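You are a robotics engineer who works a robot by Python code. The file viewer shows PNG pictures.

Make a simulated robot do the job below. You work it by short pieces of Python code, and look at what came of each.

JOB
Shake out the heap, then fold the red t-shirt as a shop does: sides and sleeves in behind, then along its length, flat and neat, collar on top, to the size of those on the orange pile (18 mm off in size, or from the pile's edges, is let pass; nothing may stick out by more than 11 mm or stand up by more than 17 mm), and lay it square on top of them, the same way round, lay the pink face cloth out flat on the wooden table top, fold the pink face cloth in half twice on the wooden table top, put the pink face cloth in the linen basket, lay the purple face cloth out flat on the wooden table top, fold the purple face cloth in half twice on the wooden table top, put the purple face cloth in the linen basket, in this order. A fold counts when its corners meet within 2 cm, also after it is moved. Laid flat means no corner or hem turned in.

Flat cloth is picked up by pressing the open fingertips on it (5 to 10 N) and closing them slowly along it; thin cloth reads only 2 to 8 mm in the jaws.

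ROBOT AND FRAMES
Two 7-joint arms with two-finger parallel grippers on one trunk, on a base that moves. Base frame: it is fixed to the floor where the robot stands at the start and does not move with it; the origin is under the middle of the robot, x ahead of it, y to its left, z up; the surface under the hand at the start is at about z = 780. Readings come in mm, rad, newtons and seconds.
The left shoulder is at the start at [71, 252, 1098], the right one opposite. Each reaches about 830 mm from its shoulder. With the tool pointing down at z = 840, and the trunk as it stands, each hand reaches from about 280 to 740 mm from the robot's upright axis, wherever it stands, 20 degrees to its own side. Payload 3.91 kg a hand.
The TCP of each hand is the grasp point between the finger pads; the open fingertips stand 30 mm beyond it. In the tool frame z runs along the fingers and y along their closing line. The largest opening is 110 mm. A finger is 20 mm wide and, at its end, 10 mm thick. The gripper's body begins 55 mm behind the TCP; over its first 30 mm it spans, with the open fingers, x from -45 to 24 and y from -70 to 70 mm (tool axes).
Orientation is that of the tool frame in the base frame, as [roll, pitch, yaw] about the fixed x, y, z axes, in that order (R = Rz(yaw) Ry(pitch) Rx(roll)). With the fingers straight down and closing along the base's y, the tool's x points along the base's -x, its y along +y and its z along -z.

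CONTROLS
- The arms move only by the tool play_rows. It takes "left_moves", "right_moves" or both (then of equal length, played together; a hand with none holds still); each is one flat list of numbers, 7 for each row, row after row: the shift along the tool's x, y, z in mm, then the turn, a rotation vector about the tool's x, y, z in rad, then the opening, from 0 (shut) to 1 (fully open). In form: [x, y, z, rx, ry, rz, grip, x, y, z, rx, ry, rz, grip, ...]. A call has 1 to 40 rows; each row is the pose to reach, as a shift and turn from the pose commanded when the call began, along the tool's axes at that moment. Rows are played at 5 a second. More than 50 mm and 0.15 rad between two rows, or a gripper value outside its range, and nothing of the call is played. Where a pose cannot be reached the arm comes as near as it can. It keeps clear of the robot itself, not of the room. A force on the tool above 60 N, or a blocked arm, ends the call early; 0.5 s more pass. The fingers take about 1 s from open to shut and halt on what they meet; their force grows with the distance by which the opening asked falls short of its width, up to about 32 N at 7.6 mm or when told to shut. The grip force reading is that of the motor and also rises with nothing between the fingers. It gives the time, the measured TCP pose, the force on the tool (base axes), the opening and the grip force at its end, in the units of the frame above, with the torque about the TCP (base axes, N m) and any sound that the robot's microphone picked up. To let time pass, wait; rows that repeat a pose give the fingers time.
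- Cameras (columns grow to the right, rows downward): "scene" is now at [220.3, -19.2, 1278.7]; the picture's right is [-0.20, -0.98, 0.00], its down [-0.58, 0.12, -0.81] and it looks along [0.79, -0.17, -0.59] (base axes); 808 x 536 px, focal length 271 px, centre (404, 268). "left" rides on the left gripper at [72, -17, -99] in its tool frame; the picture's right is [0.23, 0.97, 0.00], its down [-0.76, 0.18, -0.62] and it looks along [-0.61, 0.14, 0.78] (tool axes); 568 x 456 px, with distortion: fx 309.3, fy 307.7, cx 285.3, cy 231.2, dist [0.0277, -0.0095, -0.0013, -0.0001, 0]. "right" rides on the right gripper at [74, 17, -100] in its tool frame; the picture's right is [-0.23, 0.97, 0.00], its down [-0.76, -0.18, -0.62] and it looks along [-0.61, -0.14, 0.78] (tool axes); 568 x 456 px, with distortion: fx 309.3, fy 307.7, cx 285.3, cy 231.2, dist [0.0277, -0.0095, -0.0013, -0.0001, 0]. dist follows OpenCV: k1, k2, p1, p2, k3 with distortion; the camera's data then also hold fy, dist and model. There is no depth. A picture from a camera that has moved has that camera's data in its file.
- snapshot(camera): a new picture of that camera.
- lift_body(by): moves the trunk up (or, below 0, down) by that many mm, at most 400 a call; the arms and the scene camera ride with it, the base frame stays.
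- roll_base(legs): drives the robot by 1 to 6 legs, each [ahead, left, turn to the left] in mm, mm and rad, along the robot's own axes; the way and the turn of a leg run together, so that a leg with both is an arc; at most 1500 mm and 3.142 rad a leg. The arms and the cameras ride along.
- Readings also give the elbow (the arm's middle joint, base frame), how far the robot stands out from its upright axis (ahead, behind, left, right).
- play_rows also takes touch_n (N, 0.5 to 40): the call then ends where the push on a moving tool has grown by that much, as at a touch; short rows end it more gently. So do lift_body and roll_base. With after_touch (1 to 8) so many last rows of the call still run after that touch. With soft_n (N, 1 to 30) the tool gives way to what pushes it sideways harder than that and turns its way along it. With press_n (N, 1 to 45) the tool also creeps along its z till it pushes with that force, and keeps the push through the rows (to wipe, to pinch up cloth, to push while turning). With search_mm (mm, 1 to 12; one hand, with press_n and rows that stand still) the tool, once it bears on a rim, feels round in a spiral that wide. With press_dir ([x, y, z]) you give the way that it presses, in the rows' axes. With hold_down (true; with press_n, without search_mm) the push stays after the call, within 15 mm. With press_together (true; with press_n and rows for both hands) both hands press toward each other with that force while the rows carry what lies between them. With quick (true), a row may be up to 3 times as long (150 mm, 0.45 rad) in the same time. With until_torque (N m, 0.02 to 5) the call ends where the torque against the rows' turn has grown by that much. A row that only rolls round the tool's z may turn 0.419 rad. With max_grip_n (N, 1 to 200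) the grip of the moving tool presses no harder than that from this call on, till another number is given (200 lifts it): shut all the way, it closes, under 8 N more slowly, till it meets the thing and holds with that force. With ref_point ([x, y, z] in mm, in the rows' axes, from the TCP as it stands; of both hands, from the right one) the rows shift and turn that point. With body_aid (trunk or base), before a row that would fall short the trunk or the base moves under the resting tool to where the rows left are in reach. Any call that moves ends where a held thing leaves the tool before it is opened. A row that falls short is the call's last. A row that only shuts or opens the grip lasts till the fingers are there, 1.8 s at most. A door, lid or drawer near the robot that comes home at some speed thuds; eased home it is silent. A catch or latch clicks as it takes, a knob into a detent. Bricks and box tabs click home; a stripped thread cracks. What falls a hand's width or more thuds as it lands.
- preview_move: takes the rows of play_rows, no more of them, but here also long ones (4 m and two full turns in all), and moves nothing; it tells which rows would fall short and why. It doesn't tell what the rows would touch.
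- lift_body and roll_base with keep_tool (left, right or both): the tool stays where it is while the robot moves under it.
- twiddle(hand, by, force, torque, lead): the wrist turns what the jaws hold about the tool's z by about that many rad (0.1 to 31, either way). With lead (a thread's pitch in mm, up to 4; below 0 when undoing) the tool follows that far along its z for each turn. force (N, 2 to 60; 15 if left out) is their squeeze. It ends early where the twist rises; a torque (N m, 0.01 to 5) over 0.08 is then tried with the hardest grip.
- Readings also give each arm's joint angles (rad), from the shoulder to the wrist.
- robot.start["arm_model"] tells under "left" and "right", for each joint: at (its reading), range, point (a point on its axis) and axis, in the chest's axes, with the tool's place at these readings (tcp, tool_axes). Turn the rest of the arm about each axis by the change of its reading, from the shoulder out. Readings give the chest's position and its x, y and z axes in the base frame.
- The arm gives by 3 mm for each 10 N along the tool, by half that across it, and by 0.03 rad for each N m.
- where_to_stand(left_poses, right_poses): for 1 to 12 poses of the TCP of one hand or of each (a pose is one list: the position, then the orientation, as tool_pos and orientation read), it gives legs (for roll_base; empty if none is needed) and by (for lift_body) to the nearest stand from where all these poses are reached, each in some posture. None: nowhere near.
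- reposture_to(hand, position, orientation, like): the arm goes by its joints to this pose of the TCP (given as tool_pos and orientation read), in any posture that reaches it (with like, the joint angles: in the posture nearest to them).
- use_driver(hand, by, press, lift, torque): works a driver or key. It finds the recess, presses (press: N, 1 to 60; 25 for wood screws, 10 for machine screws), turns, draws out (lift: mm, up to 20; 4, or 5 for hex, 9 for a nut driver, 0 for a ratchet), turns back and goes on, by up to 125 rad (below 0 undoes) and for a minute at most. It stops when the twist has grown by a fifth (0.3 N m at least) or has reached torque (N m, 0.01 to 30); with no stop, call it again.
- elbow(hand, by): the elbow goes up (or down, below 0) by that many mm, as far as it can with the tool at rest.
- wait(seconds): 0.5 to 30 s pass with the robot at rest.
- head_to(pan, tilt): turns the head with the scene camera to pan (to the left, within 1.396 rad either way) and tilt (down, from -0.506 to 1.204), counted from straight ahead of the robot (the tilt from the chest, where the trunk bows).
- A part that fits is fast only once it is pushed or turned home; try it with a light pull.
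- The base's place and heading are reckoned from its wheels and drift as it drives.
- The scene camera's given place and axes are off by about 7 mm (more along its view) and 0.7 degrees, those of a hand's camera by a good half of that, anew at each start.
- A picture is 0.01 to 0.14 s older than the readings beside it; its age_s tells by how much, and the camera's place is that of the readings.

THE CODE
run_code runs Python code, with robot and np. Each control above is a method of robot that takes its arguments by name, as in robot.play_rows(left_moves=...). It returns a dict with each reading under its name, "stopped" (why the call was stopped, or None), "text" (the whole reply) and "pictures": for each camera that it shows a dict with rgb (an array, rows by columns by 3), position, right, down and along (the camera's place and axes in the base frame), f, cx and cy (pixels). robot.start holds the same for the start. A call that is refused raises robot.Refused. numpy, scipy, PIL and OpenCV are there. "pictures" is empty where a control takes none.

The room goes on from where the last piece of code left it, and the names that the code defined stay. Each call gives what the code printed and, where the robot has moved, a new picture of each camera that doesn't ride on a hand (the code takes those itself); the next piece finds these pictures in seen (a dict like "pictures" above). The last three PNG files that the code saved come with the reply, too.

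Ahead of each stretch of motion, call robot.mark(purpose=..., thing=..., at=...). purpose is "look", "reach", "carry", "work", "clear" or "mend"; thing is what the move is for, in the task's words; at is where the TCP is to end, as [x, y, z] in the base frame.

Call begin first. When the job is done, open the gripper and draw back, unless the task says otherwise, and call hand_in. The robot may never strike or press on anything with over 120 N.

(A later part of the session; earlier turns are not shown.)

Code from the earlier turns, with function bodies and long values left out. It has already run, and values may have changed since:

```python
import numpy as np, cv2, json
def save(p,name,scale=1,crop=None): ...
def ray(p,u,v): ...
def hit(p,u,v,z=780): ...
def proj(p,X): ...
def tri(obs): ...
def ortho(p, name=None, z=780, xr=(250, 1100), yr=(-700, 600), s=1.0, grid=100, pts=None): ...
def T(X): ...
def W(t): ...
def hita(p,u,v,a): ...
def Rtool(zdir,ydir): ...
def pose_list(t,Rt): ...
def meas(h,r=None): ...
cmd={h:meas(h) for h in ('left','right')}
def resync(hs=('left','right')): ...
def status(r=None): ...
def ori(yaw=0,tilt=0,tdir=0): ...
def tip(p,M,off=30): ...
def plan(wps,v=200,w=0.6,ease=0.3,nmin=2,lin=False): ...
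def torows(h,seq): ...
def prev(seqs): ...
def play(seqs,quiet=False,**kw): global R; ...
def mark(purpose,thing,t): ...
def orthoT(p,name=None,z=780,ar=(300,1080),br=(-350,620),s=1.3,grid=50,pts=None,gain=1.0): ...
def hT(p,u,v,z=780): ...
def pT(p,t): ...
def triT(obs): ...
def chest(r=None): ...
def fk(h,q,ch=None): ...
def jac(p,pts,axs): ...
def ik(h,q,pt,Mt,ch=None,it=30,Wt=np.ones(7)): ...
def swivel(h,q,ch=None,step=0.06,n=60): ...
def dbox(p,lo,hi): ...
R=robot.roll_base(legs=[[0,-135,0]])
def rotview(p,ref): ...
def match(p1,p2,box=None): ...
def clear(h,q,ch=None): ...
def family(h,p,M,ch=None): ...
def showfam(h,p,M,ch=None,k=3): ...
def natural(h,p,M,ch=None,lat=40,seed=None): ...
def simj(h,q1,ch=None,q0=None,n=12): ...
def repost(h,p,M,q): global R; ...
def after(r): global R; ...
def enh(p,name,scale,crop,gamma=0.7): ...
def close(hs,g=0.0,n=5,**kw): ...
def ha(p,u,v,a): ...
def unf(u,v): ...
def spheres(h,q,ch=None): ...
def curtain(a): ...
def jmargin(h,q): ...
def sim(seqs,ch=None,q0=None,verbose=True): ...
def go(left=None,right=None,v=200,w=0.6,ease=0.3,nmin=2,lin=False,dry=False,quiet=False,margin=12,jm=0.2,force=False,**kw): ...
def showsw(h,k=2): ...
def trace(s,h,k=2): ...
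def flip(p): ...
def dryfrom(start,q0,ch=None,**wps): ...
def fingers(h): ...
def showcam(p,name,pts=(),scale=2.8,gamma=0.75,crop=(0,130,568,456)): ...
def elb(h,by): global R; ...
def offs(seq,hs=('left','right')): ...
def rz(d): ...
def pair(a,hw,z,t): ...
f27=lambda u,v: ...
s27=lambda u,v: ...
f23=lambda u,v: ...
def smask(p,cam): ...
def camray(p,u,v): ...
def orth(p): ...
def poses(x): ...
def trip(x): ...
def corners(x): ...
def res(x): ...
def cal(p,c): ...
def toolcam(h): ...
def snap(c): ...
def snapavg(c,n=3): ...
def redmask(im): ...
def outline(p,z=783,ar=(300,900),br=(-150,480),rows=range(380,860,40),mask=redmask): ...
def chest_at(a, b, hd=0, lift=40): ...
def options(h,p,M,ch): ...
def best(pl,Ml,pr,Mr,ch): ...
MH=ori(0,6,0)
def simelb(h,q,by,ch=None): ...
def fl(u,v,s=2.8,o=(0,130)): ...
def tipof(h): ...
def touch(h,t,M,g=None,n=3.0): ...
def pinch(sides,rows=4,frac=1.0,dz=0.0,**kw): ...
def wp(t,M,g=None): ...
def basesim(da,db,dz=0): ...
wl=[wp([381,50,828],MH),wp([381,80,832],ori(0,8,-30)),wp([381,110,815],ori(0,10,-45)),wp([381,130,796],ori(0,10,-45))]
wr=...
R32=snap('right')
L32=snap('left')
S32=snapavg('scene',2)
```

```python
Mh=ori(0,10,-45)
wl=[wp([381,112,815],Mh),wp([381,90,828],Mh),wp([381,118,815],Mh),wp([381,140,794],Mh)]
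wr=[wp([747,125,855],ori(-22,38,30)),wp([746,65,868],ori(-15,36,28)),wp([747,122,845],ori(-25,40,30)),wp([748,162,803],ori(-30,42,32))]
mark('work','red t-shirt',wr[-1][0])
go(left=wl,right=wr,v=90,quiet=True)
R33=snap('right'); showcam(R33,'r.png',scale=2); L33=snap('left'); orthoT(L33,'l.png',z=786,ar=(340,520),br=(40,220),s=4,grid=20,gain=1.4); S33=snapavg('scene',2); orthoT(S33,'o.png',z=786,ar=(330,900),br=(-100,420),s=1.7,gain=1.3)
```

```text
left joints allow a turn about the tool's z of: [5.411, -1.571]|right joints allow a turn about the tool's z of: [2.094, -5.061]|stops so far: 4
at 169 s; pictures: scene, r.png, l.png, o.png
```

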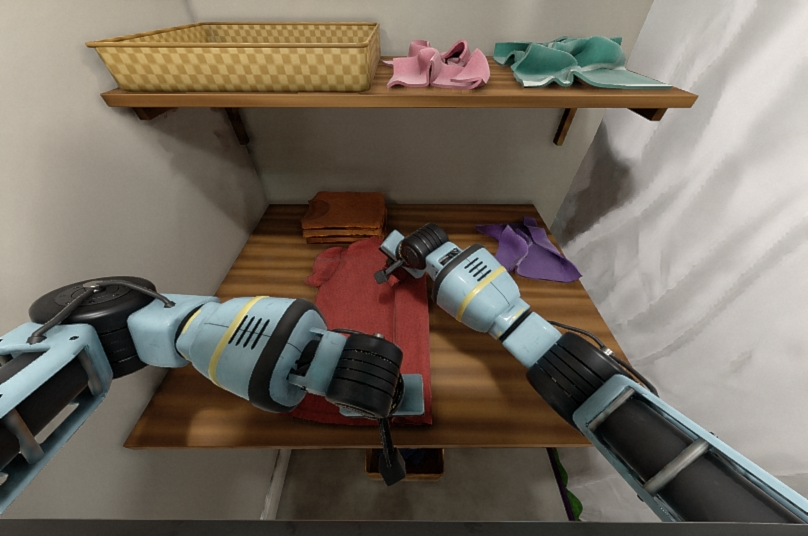

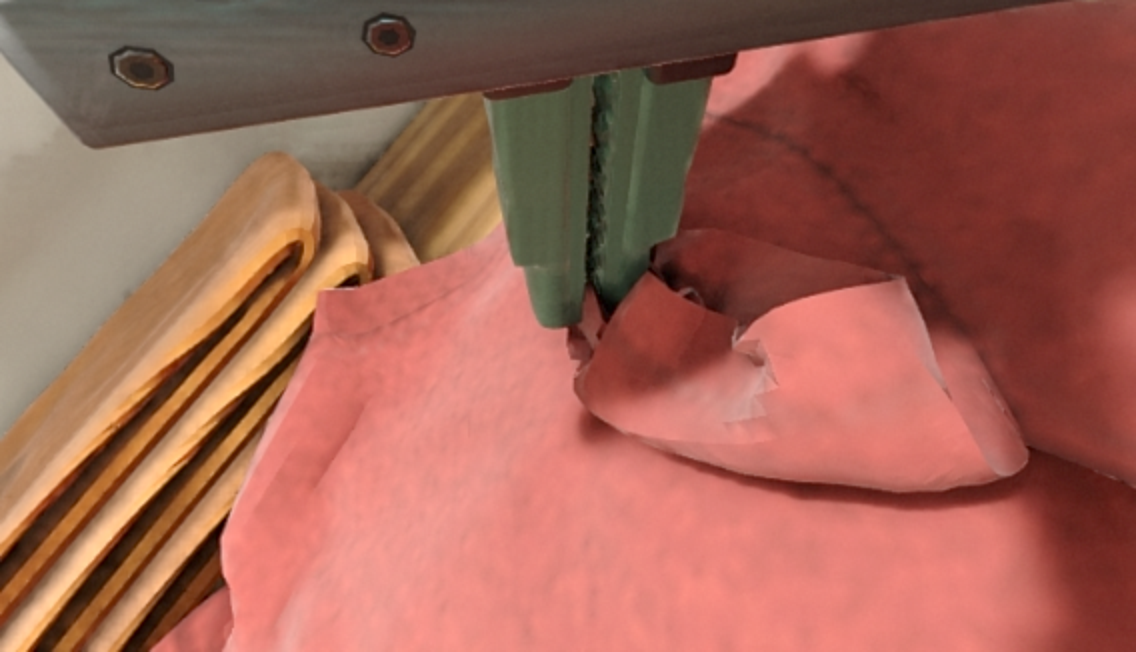

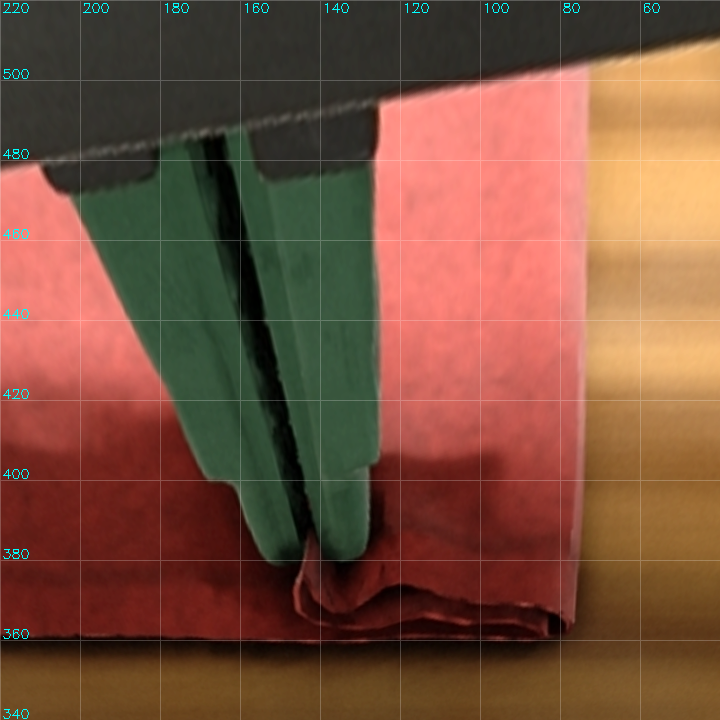

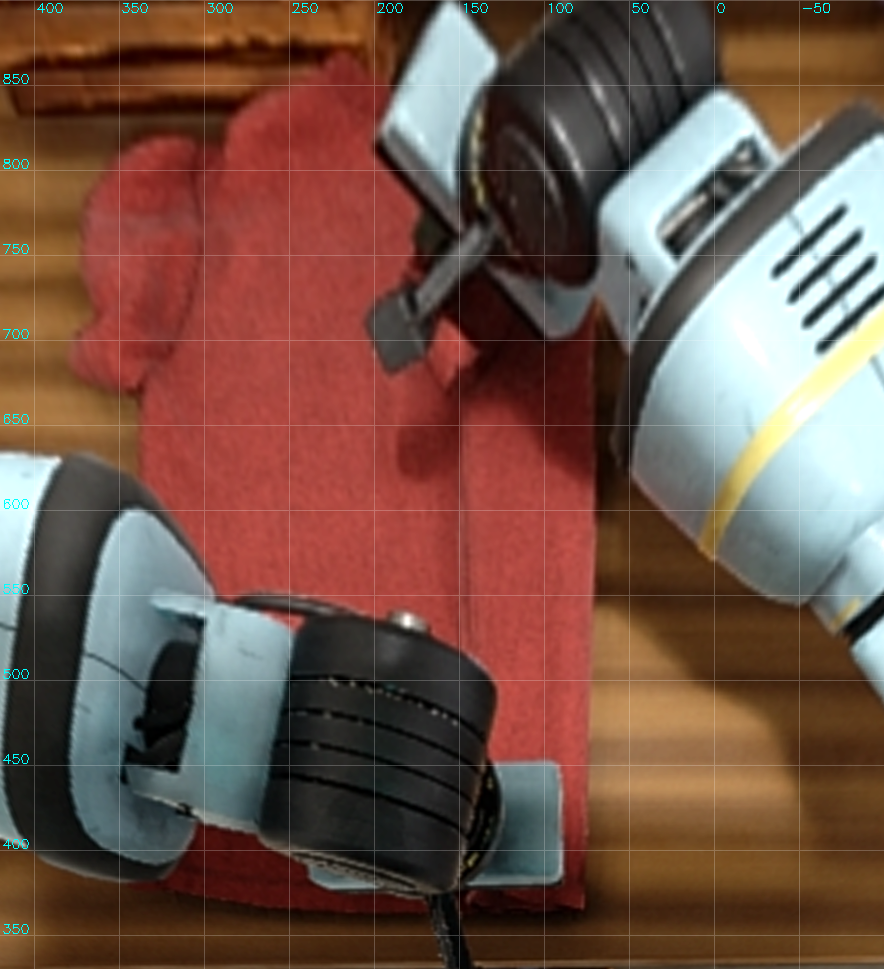

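```python
mark('clear','red t-shirt',cmd['left'][0]+[0,40,70])
Mr_=cmd['right'][1]
wl=[wp([381,151,794],Mh,0.2),wp([381,168,797],Mh,0.25),wp([400,190,850],ori(0,15,-30),0.4)]
wr=[wp([750,170,806],Mr_,0.2),wp([752,185,815],Mr_,0.3),wp([715,130,870],ori(-5,38,25),0.4)]
go(left=wl,right=wr,v=70,quiet=True); status()
R34=snapavg('right',2); showcam(R34,'r.png'); S34=snapavg('scene',2); orthoT(S34,'o.png',z=786,ar=(330,900),br=(-100,420),s=1.7,gain=1.3)
```

```text
sim left ikerr 0.2 jm 0.28 j4 {'wall': (-2, 'elbow')} q [ 1.79  0.53 -1.63  2.34  1.04 -1.51  1.82] elb [ 396.  524. 1066.]
  sim right ikerr 0.2 jm 0.36 j2 {'table': (55, 'body')} q [ 1.45  0.17 -0.97  1.37  0.58 -1.27  1.01] elb [ 393. -153.  974.]
  arm-arm 85
Traceback (most recent call last):
  File "code78", line 6, in <module>
    go(left=wl,right=wr,v=70,quiet=True); status()
    ~~^^^^^^^^^^^^^^^^^^^^^^^^^^^^^^^^^^
  File "code30", line 34, in go
    if worst<margin: sim(s); raise RuntimeError('clearance %.0f'%worst)
                             ^^^^^^^^^^^^^^^^^^^^^^^^^^^^^^^^^^^^^^^^^^
RuntimeError: clearance -3
at 169 s; pictures: scene
```

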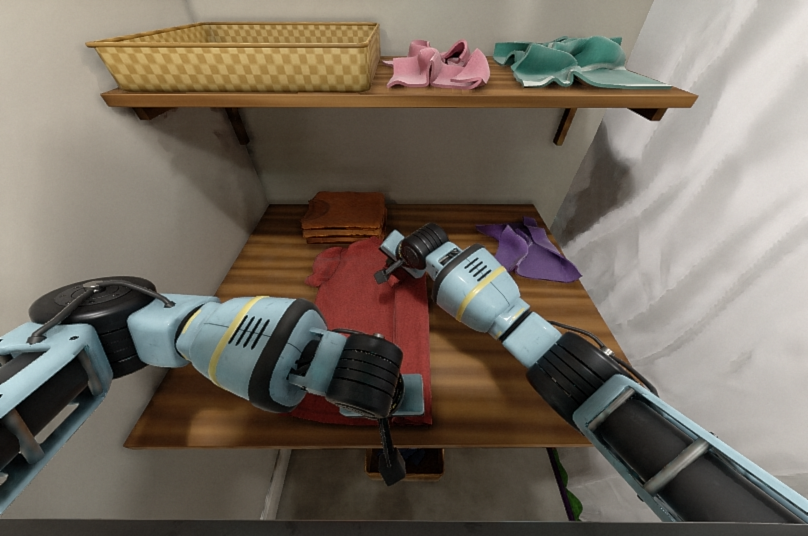

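```python
wl=[wp([381,151,794],Mh,0.2),wp([382,165,798],ori(0,8,-30),0.25),wp([450,170,850],ori(0,15,0),0.4)]
wr=[wp([750,170,806],Mr_,0.2),wp([752,185,815],Mr_,0.3),wp([715,110,865],ori(-5,33,20),0.4)]
mark('clear','red t-shirt',wl[-1][0])
go(left=wl,right=wr,v=70); 
R34=snapavg('right',2); showcam(R34,'r.png'); S34=snapavg('scene',2); orthoT(S34,'o.png',z=786,ar=(330,900),br=(-100,420),s=1.7,gain=1.3)
```

```text
sim left ikerr 0.2 jm 0.41 j4 {'wall': (36, 'elbow')} q [ 1.84  0.38 -1.64  2.11  1.09 -1.59  1.74] elb [ 416.  477. 1078.]
  sim right ikerr 0.2 jm 0.36 j2 {'table': (55, 'body')} q [ 1.48  0.17 -0.97  1.33  0.61 -1.35  0.98] elb [ 398. -152.  983.]
  arm-arm 81
left joints allow a turn about the tool's z of: [5.061, -1.571]|right joints allow a turn about the tool's z of: [2.618, -4.363]|stops so far: 4
t 171.8 stopped None
  left [442.  170.6 878.6] z [ 0.26 -0.   -0.97] y [-0.  1. -0.] w 44.0 gf 0.1 F [ 0.2 -0.8 -0.3] elb [ 417.  478. 1077.] q [ 1.84  0.38 -1.64  2.12  1.09 -1.59  1.74]
  right [700.4 104.2 890.1] z [ 0.51  0.18 -0.84] y [0.02 0.97 0.23] w 45.0 gf 0.0 F [ 0.1 -0.1 -0.4] elb [ 398. -152.  983.] q [ 1.49  0.17 -0.98  1.33  0.61 -1.35  0.98]
at 172 s; pictures: scene, r.png, o.png
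```

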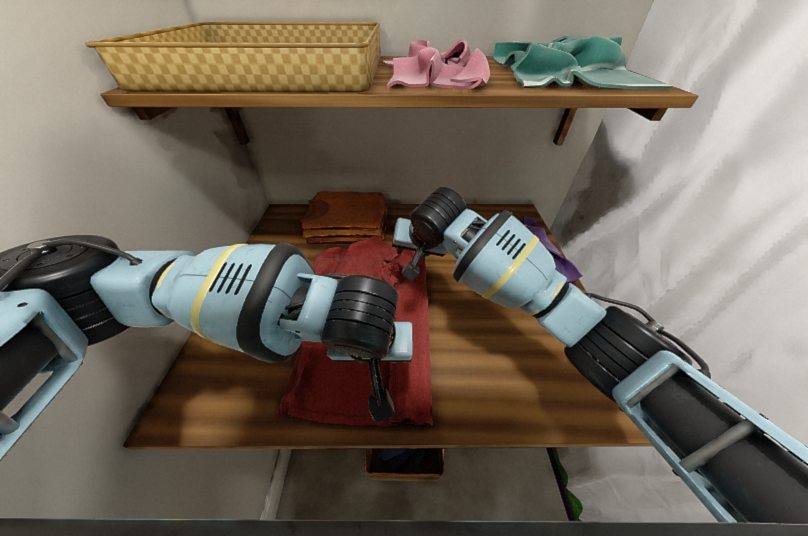

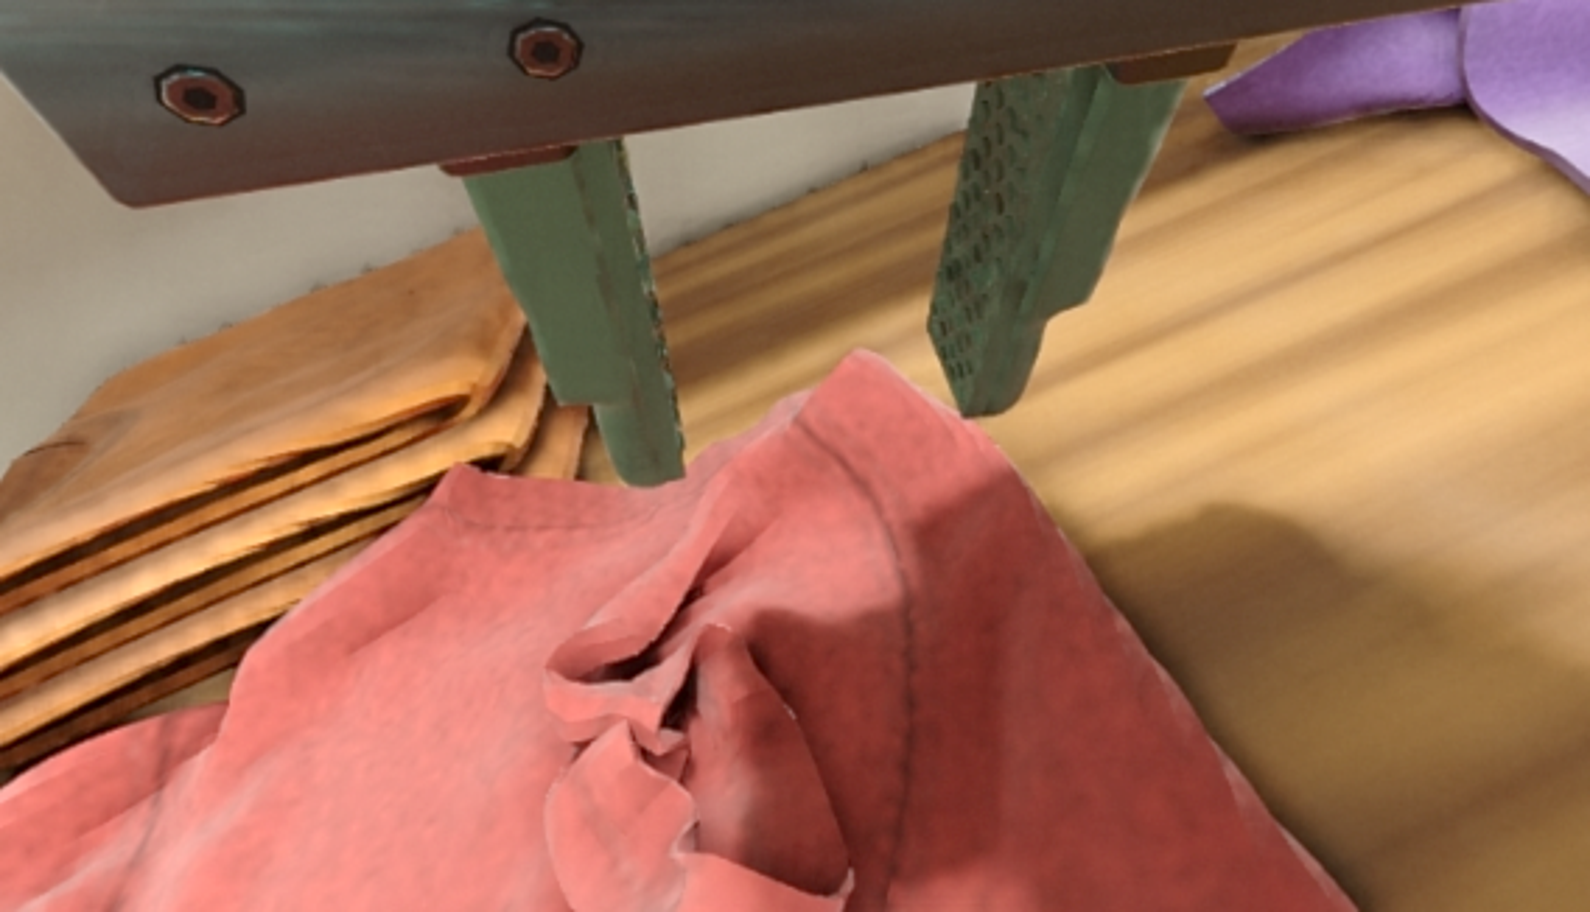

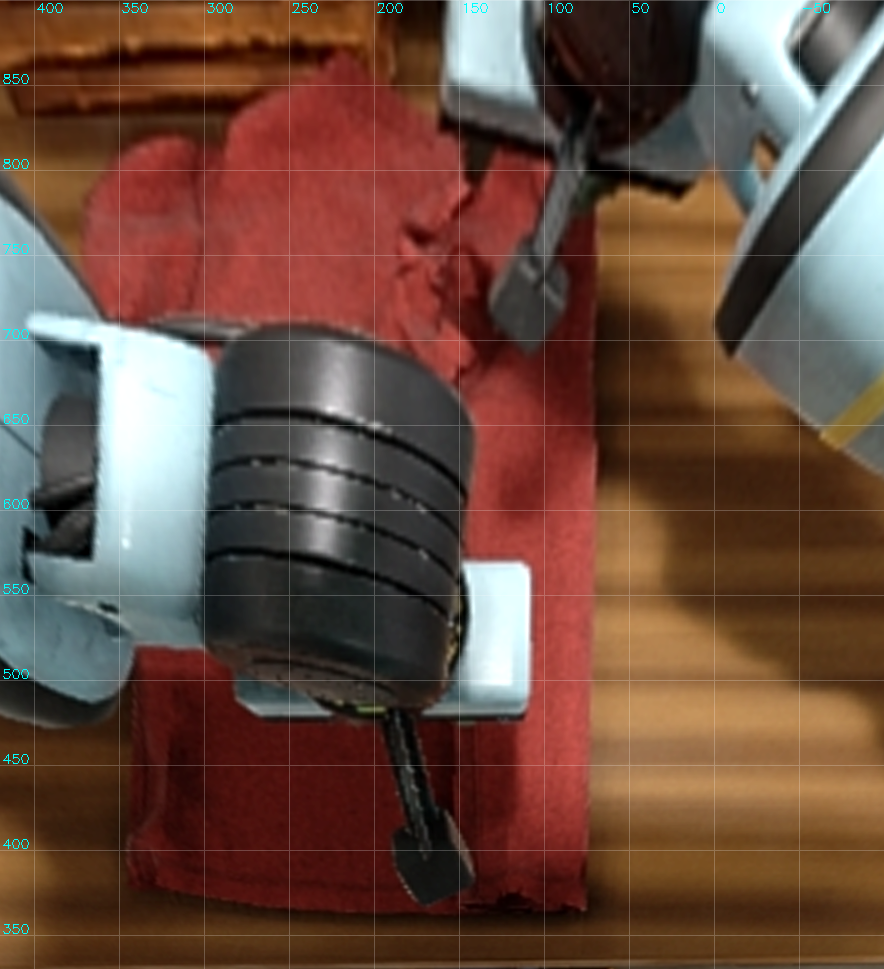

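```python
L34=snapavg('left',3); showcam(L34,'l.png',scale=5,crop=(150,150,420,330))
enh(snapavg('scene',4),'c1.png',12,(355,228,440,300),0.7)
orthoT(R34,'o.png',z=800,ar=(660,880),br=(40,300),s=4,grid=20,gain=1.3)
```

```text
at 172 s; pictures: l.png, c1.png, o.png
```

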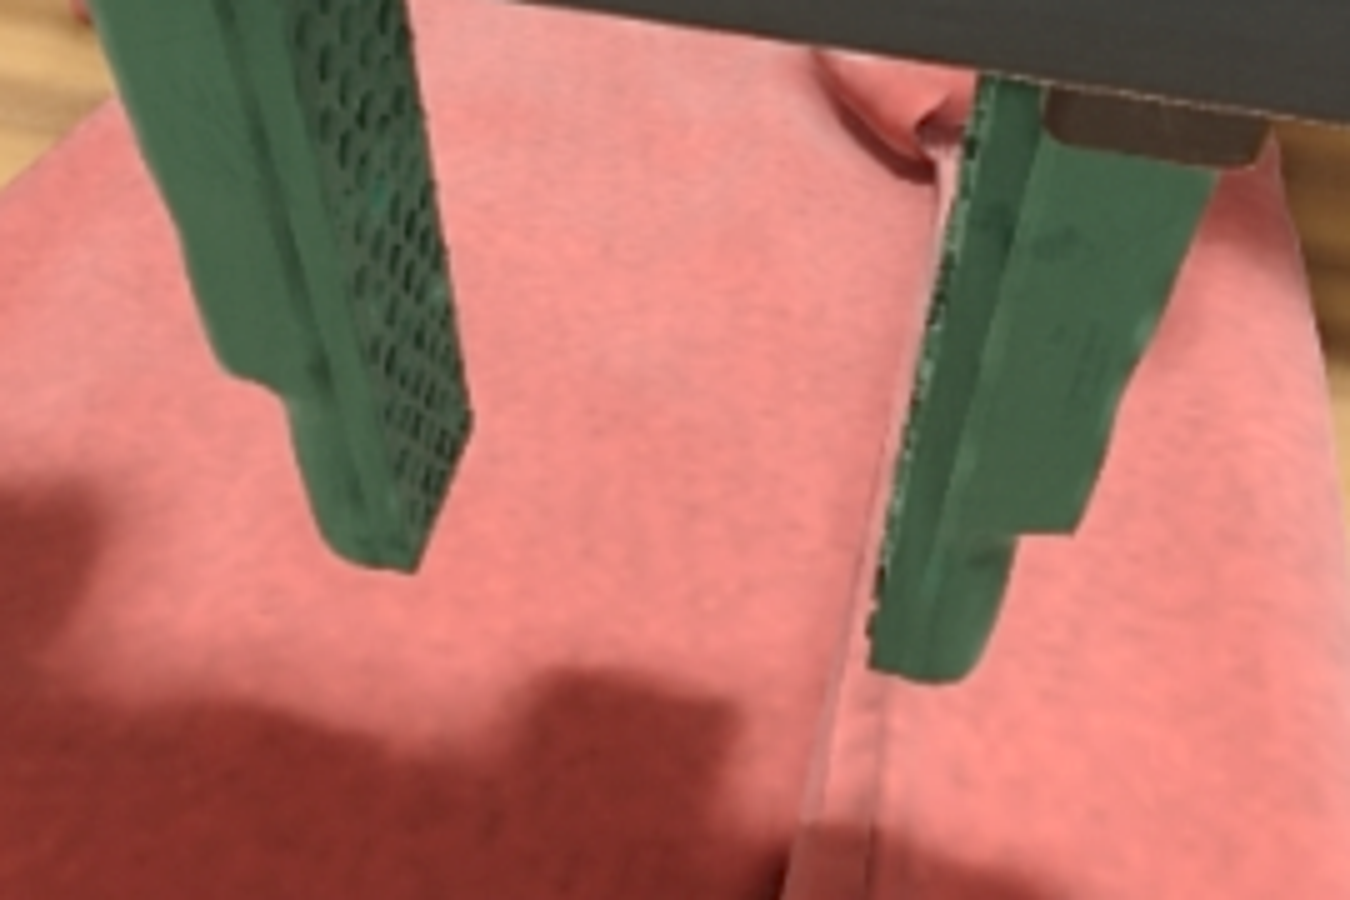

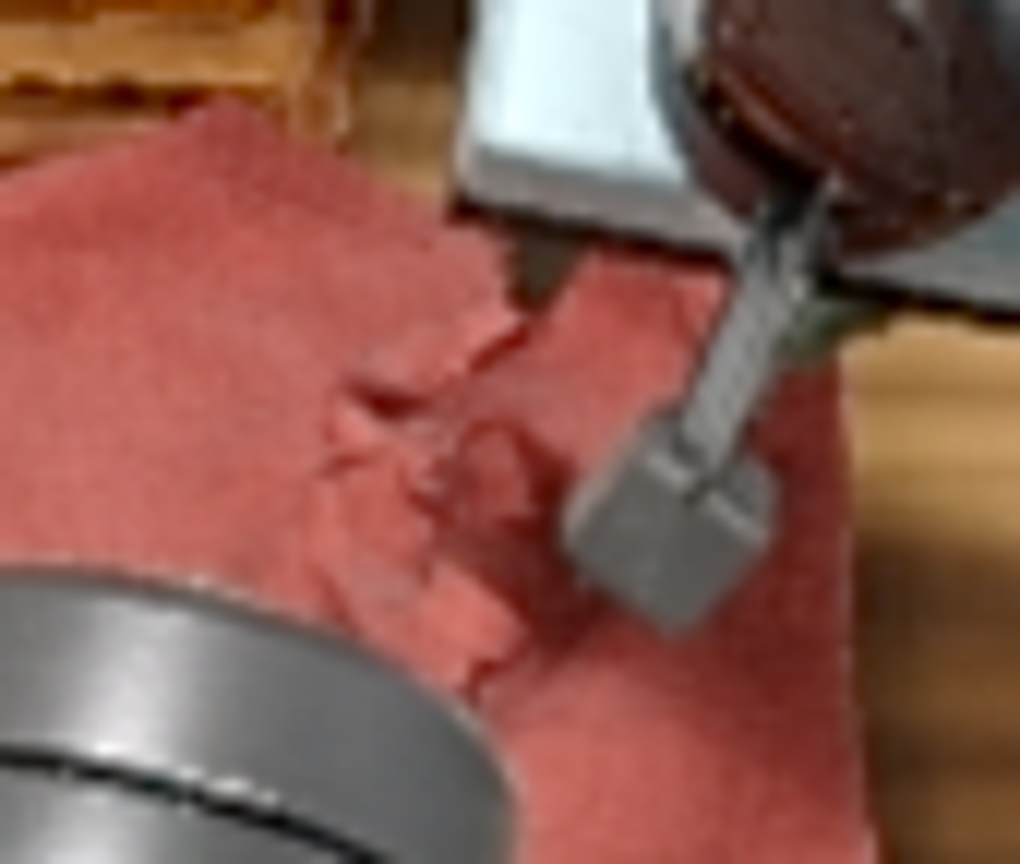

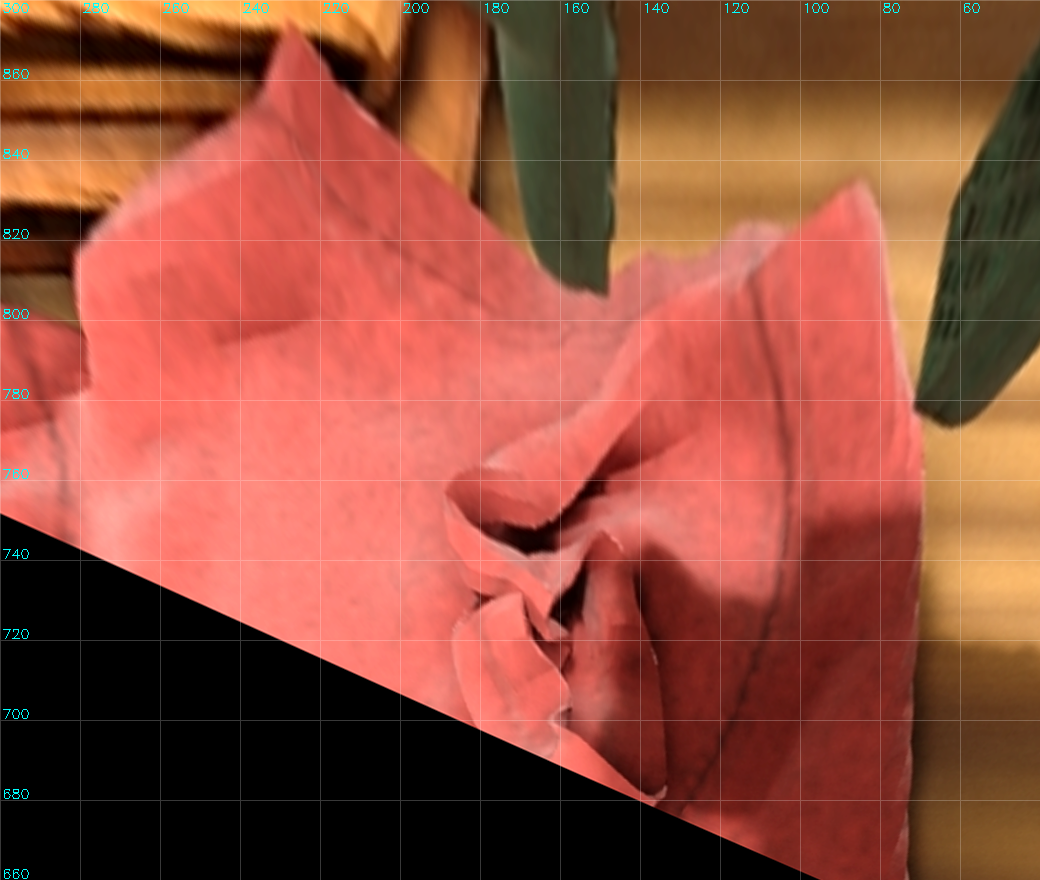

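```python
Mw=ori(55,36,50)
wl=[([540,230,905],ori(0,35,0),0.4),([600,300,915],ori(0,40,0),0.4)]
wr=[wp([722,105,830],ori(35,35,40),0.35),wp([724,112,799],Mw,0.35)]
s=go(left=wl,right=wr,dry=True)
```

```text
sim left ikerr 0.1 jm 0.42 j6 {'wall': (-62, 'elbow')} q [ 1.94  0.73 -1.71  2.02  0.72 -1.28  1.46] elb [ 367.  583. 1112.]
  sim right ikerr 0.1 jm 0.58 j2 {'table': (56, 'cam')} q [ 1.49  0.24 -1.09  1.11  1.06 -0.98 -0.26] elb [ 395. -174.  984.]
  arm-arm 89
10 rows: every row is in reach
at 172 s; pictures: scene
```

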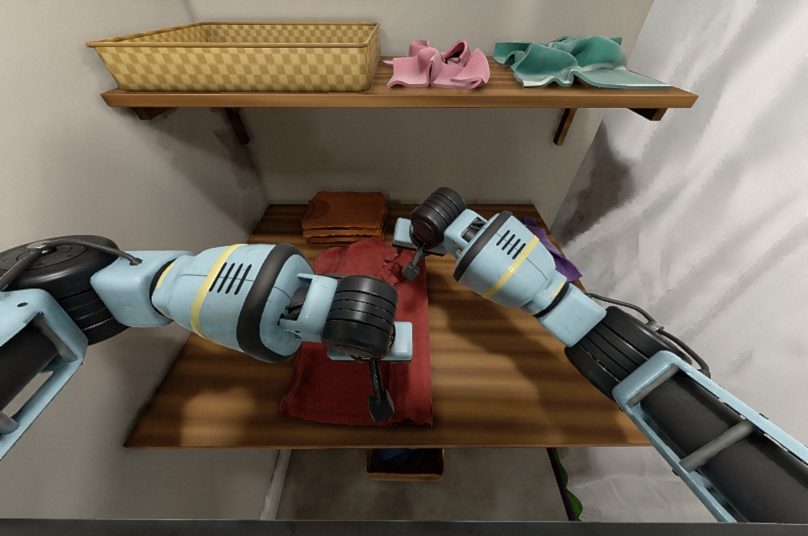

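```python
wr=[wp([722,105,830],ori(35,35,40),0.35),wp([724,112,799],Mw,0.35)]
mark('work','red t-shirt',tip([702,215,799],Mw))
go(right=wr,v=120,quiet=True)
go(right=[wp([715,160,799],Mw),wp([702,222,798],Mw)],v=80,quiet=True); status()
go(right=[wp([690,215,830],Mw),wp([660,150,870],ori(30,35,30))],v=150,quiet=True)
R35=snapavg('right',2); showcam(R35,'r.png'); orthoT(R35,'o.png',z=792,ar=(640,880),br=(40,320),s=3.5,grid=20,gain=1.3)
```

```text
right joints allow a turn about the tool's z of: [3.84, -2.793]|stops so far: 4
right joints allow a turn about the tool's z of: [3.491, -2.967]|stops so far: 4
t 176.3 stopped None
  left [442.  170.6 878.5] z [ 0.26 -0.   -0.97] y [-0.  1. -0.] w 44.0 gf 0.1 F [ 0.2 -0.6 -0.1] elb [ 417.  478. 1077.] q [ 1.84  0.38 -1.64  2.12  1.09 -1.59  1.74]
  right [691.6 208.2 822.7] z [ 0.38  0.45 -0.81] y [-0.81  0.59 -0.05] w 39.0 gf 0.1 F [ 0.3 -0.3 -0.1] elb [400. -93. 986.] q [ 1.51 -0.   -1.12  0.98  0.92 -0.97 -0.11]
right joints allow a turn about the tool's z of: [2.967, -4.363]|stops so far: 4
at 178 s; pictures: scene, r.png, o.png
```

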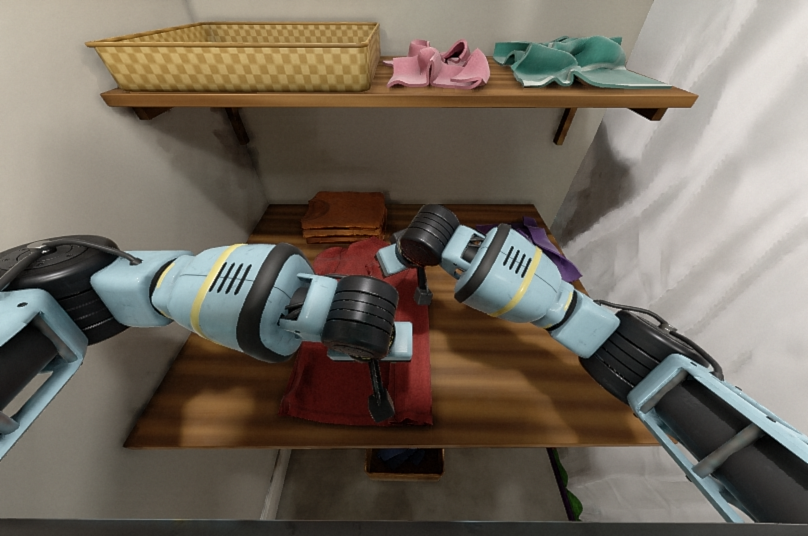

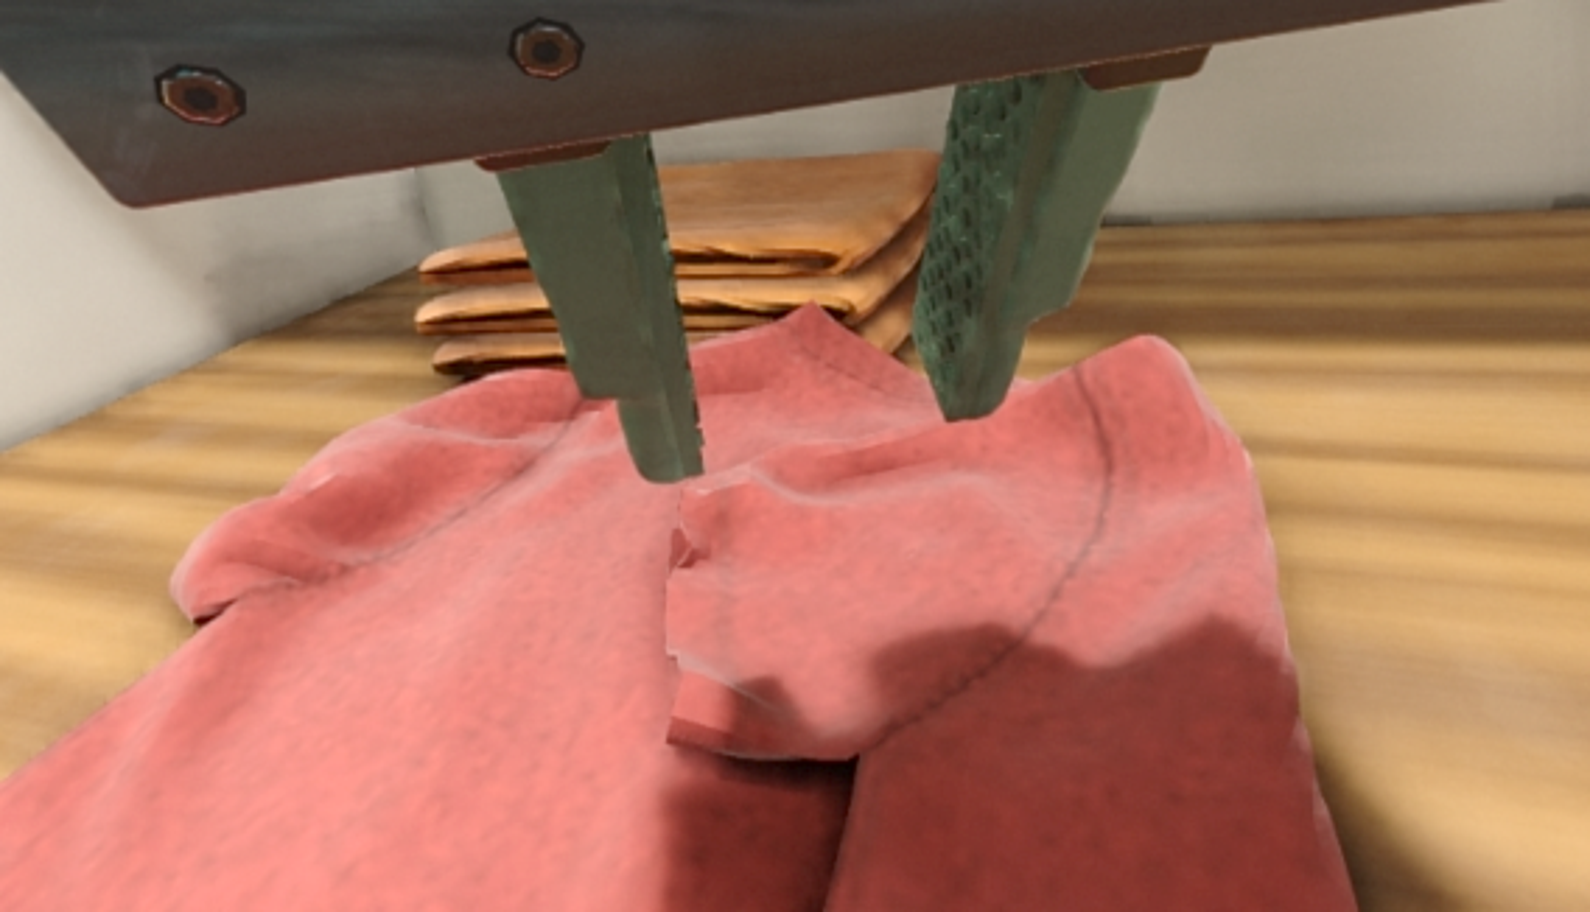

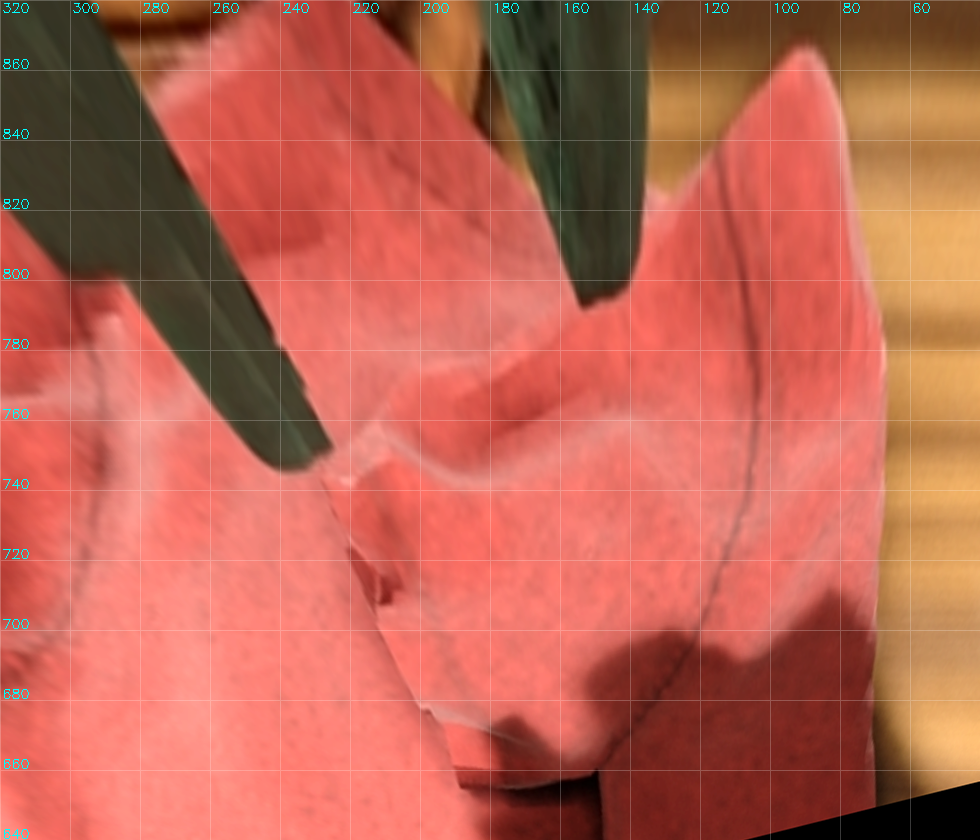

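```python
import inspect
status()
p=snapavg('scene',3)
save(p,'scene.png',2)
orthoT(p,'ortho.png',785,(320,1080),(-100,600),1.4,50)
```

```text
t 178.1 stopped None
  left [442.  170.7 878.5] z [ 0.26 -0.   -0.97] y [-0.  1. -0.] w 44.0 gf 0.0 F [ 0.5 -0.6 -0.2] elb [ 417.  478. 1077.] q [ 1.84  0.38 -1.64  2.12  1.09 -1.59  1.74]
  right [645.6 140.4 894.9] z [ 0.49  0.29 -0.82] y [-0.5   0.87  0.01] w 39.0 gf 0.1 F [-0.  -0.2  0. ] elb [ 394. -171.  981.] q [ 1.48  0.23 -1.09  1.54  0.68 -1.33  0.58]
at 178 s; pictures: scene.png, ortho.png
```

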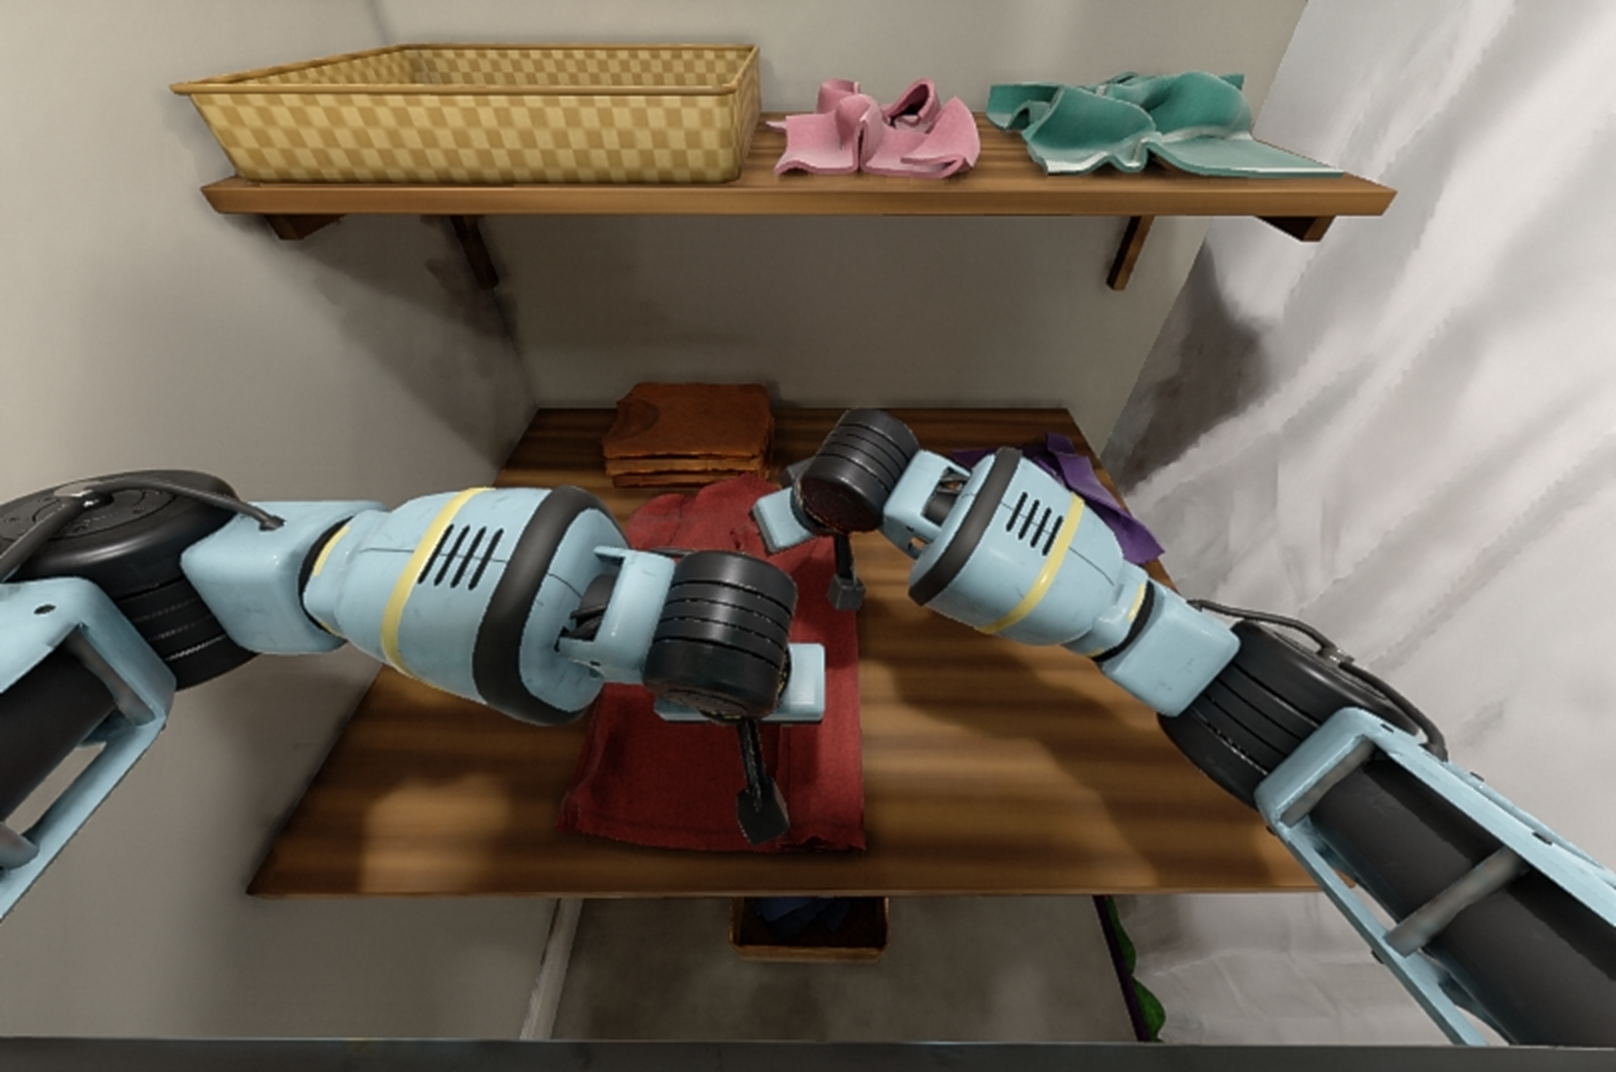

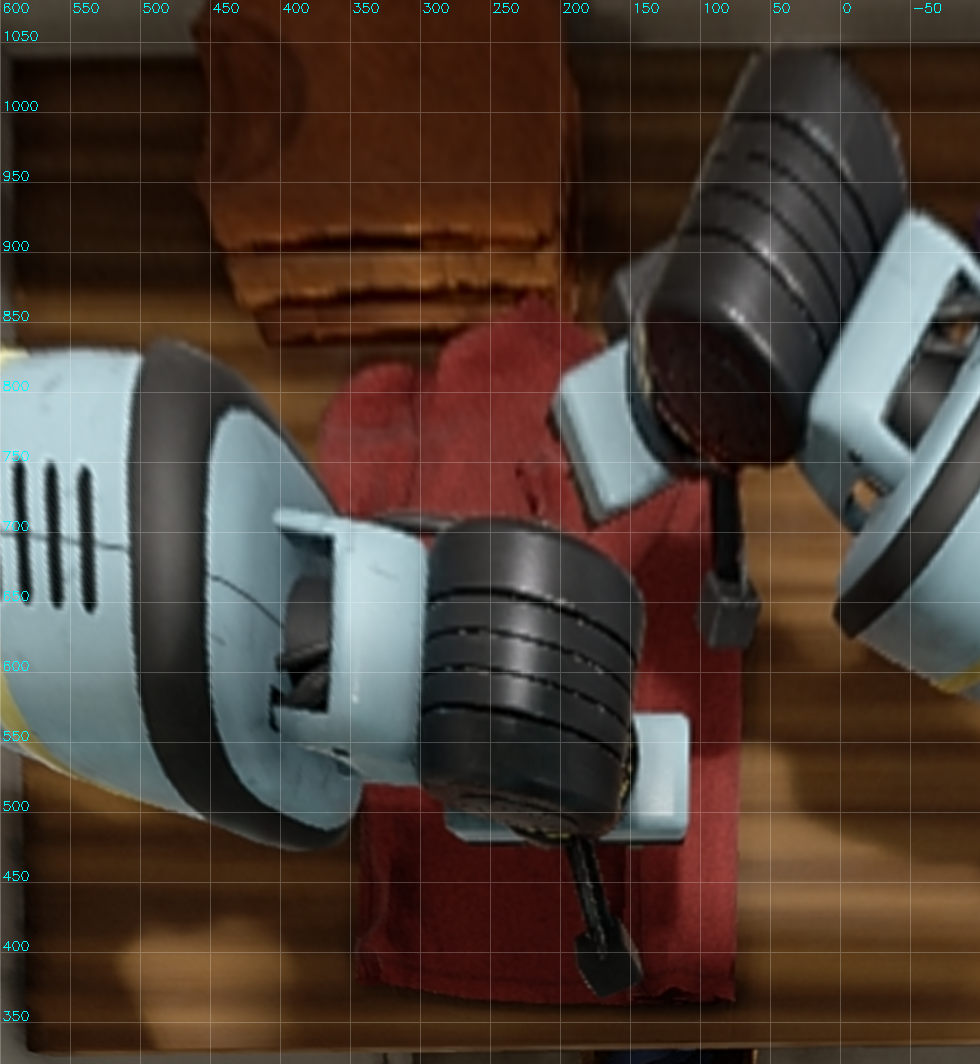

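```python
pl=snapavg('left',3); pr=snapavg('right',3)
showcam(pl,'l.png'); showcam(pr,'r.png')
```

```text
at 178 s; pictures: l.png, r.png
```

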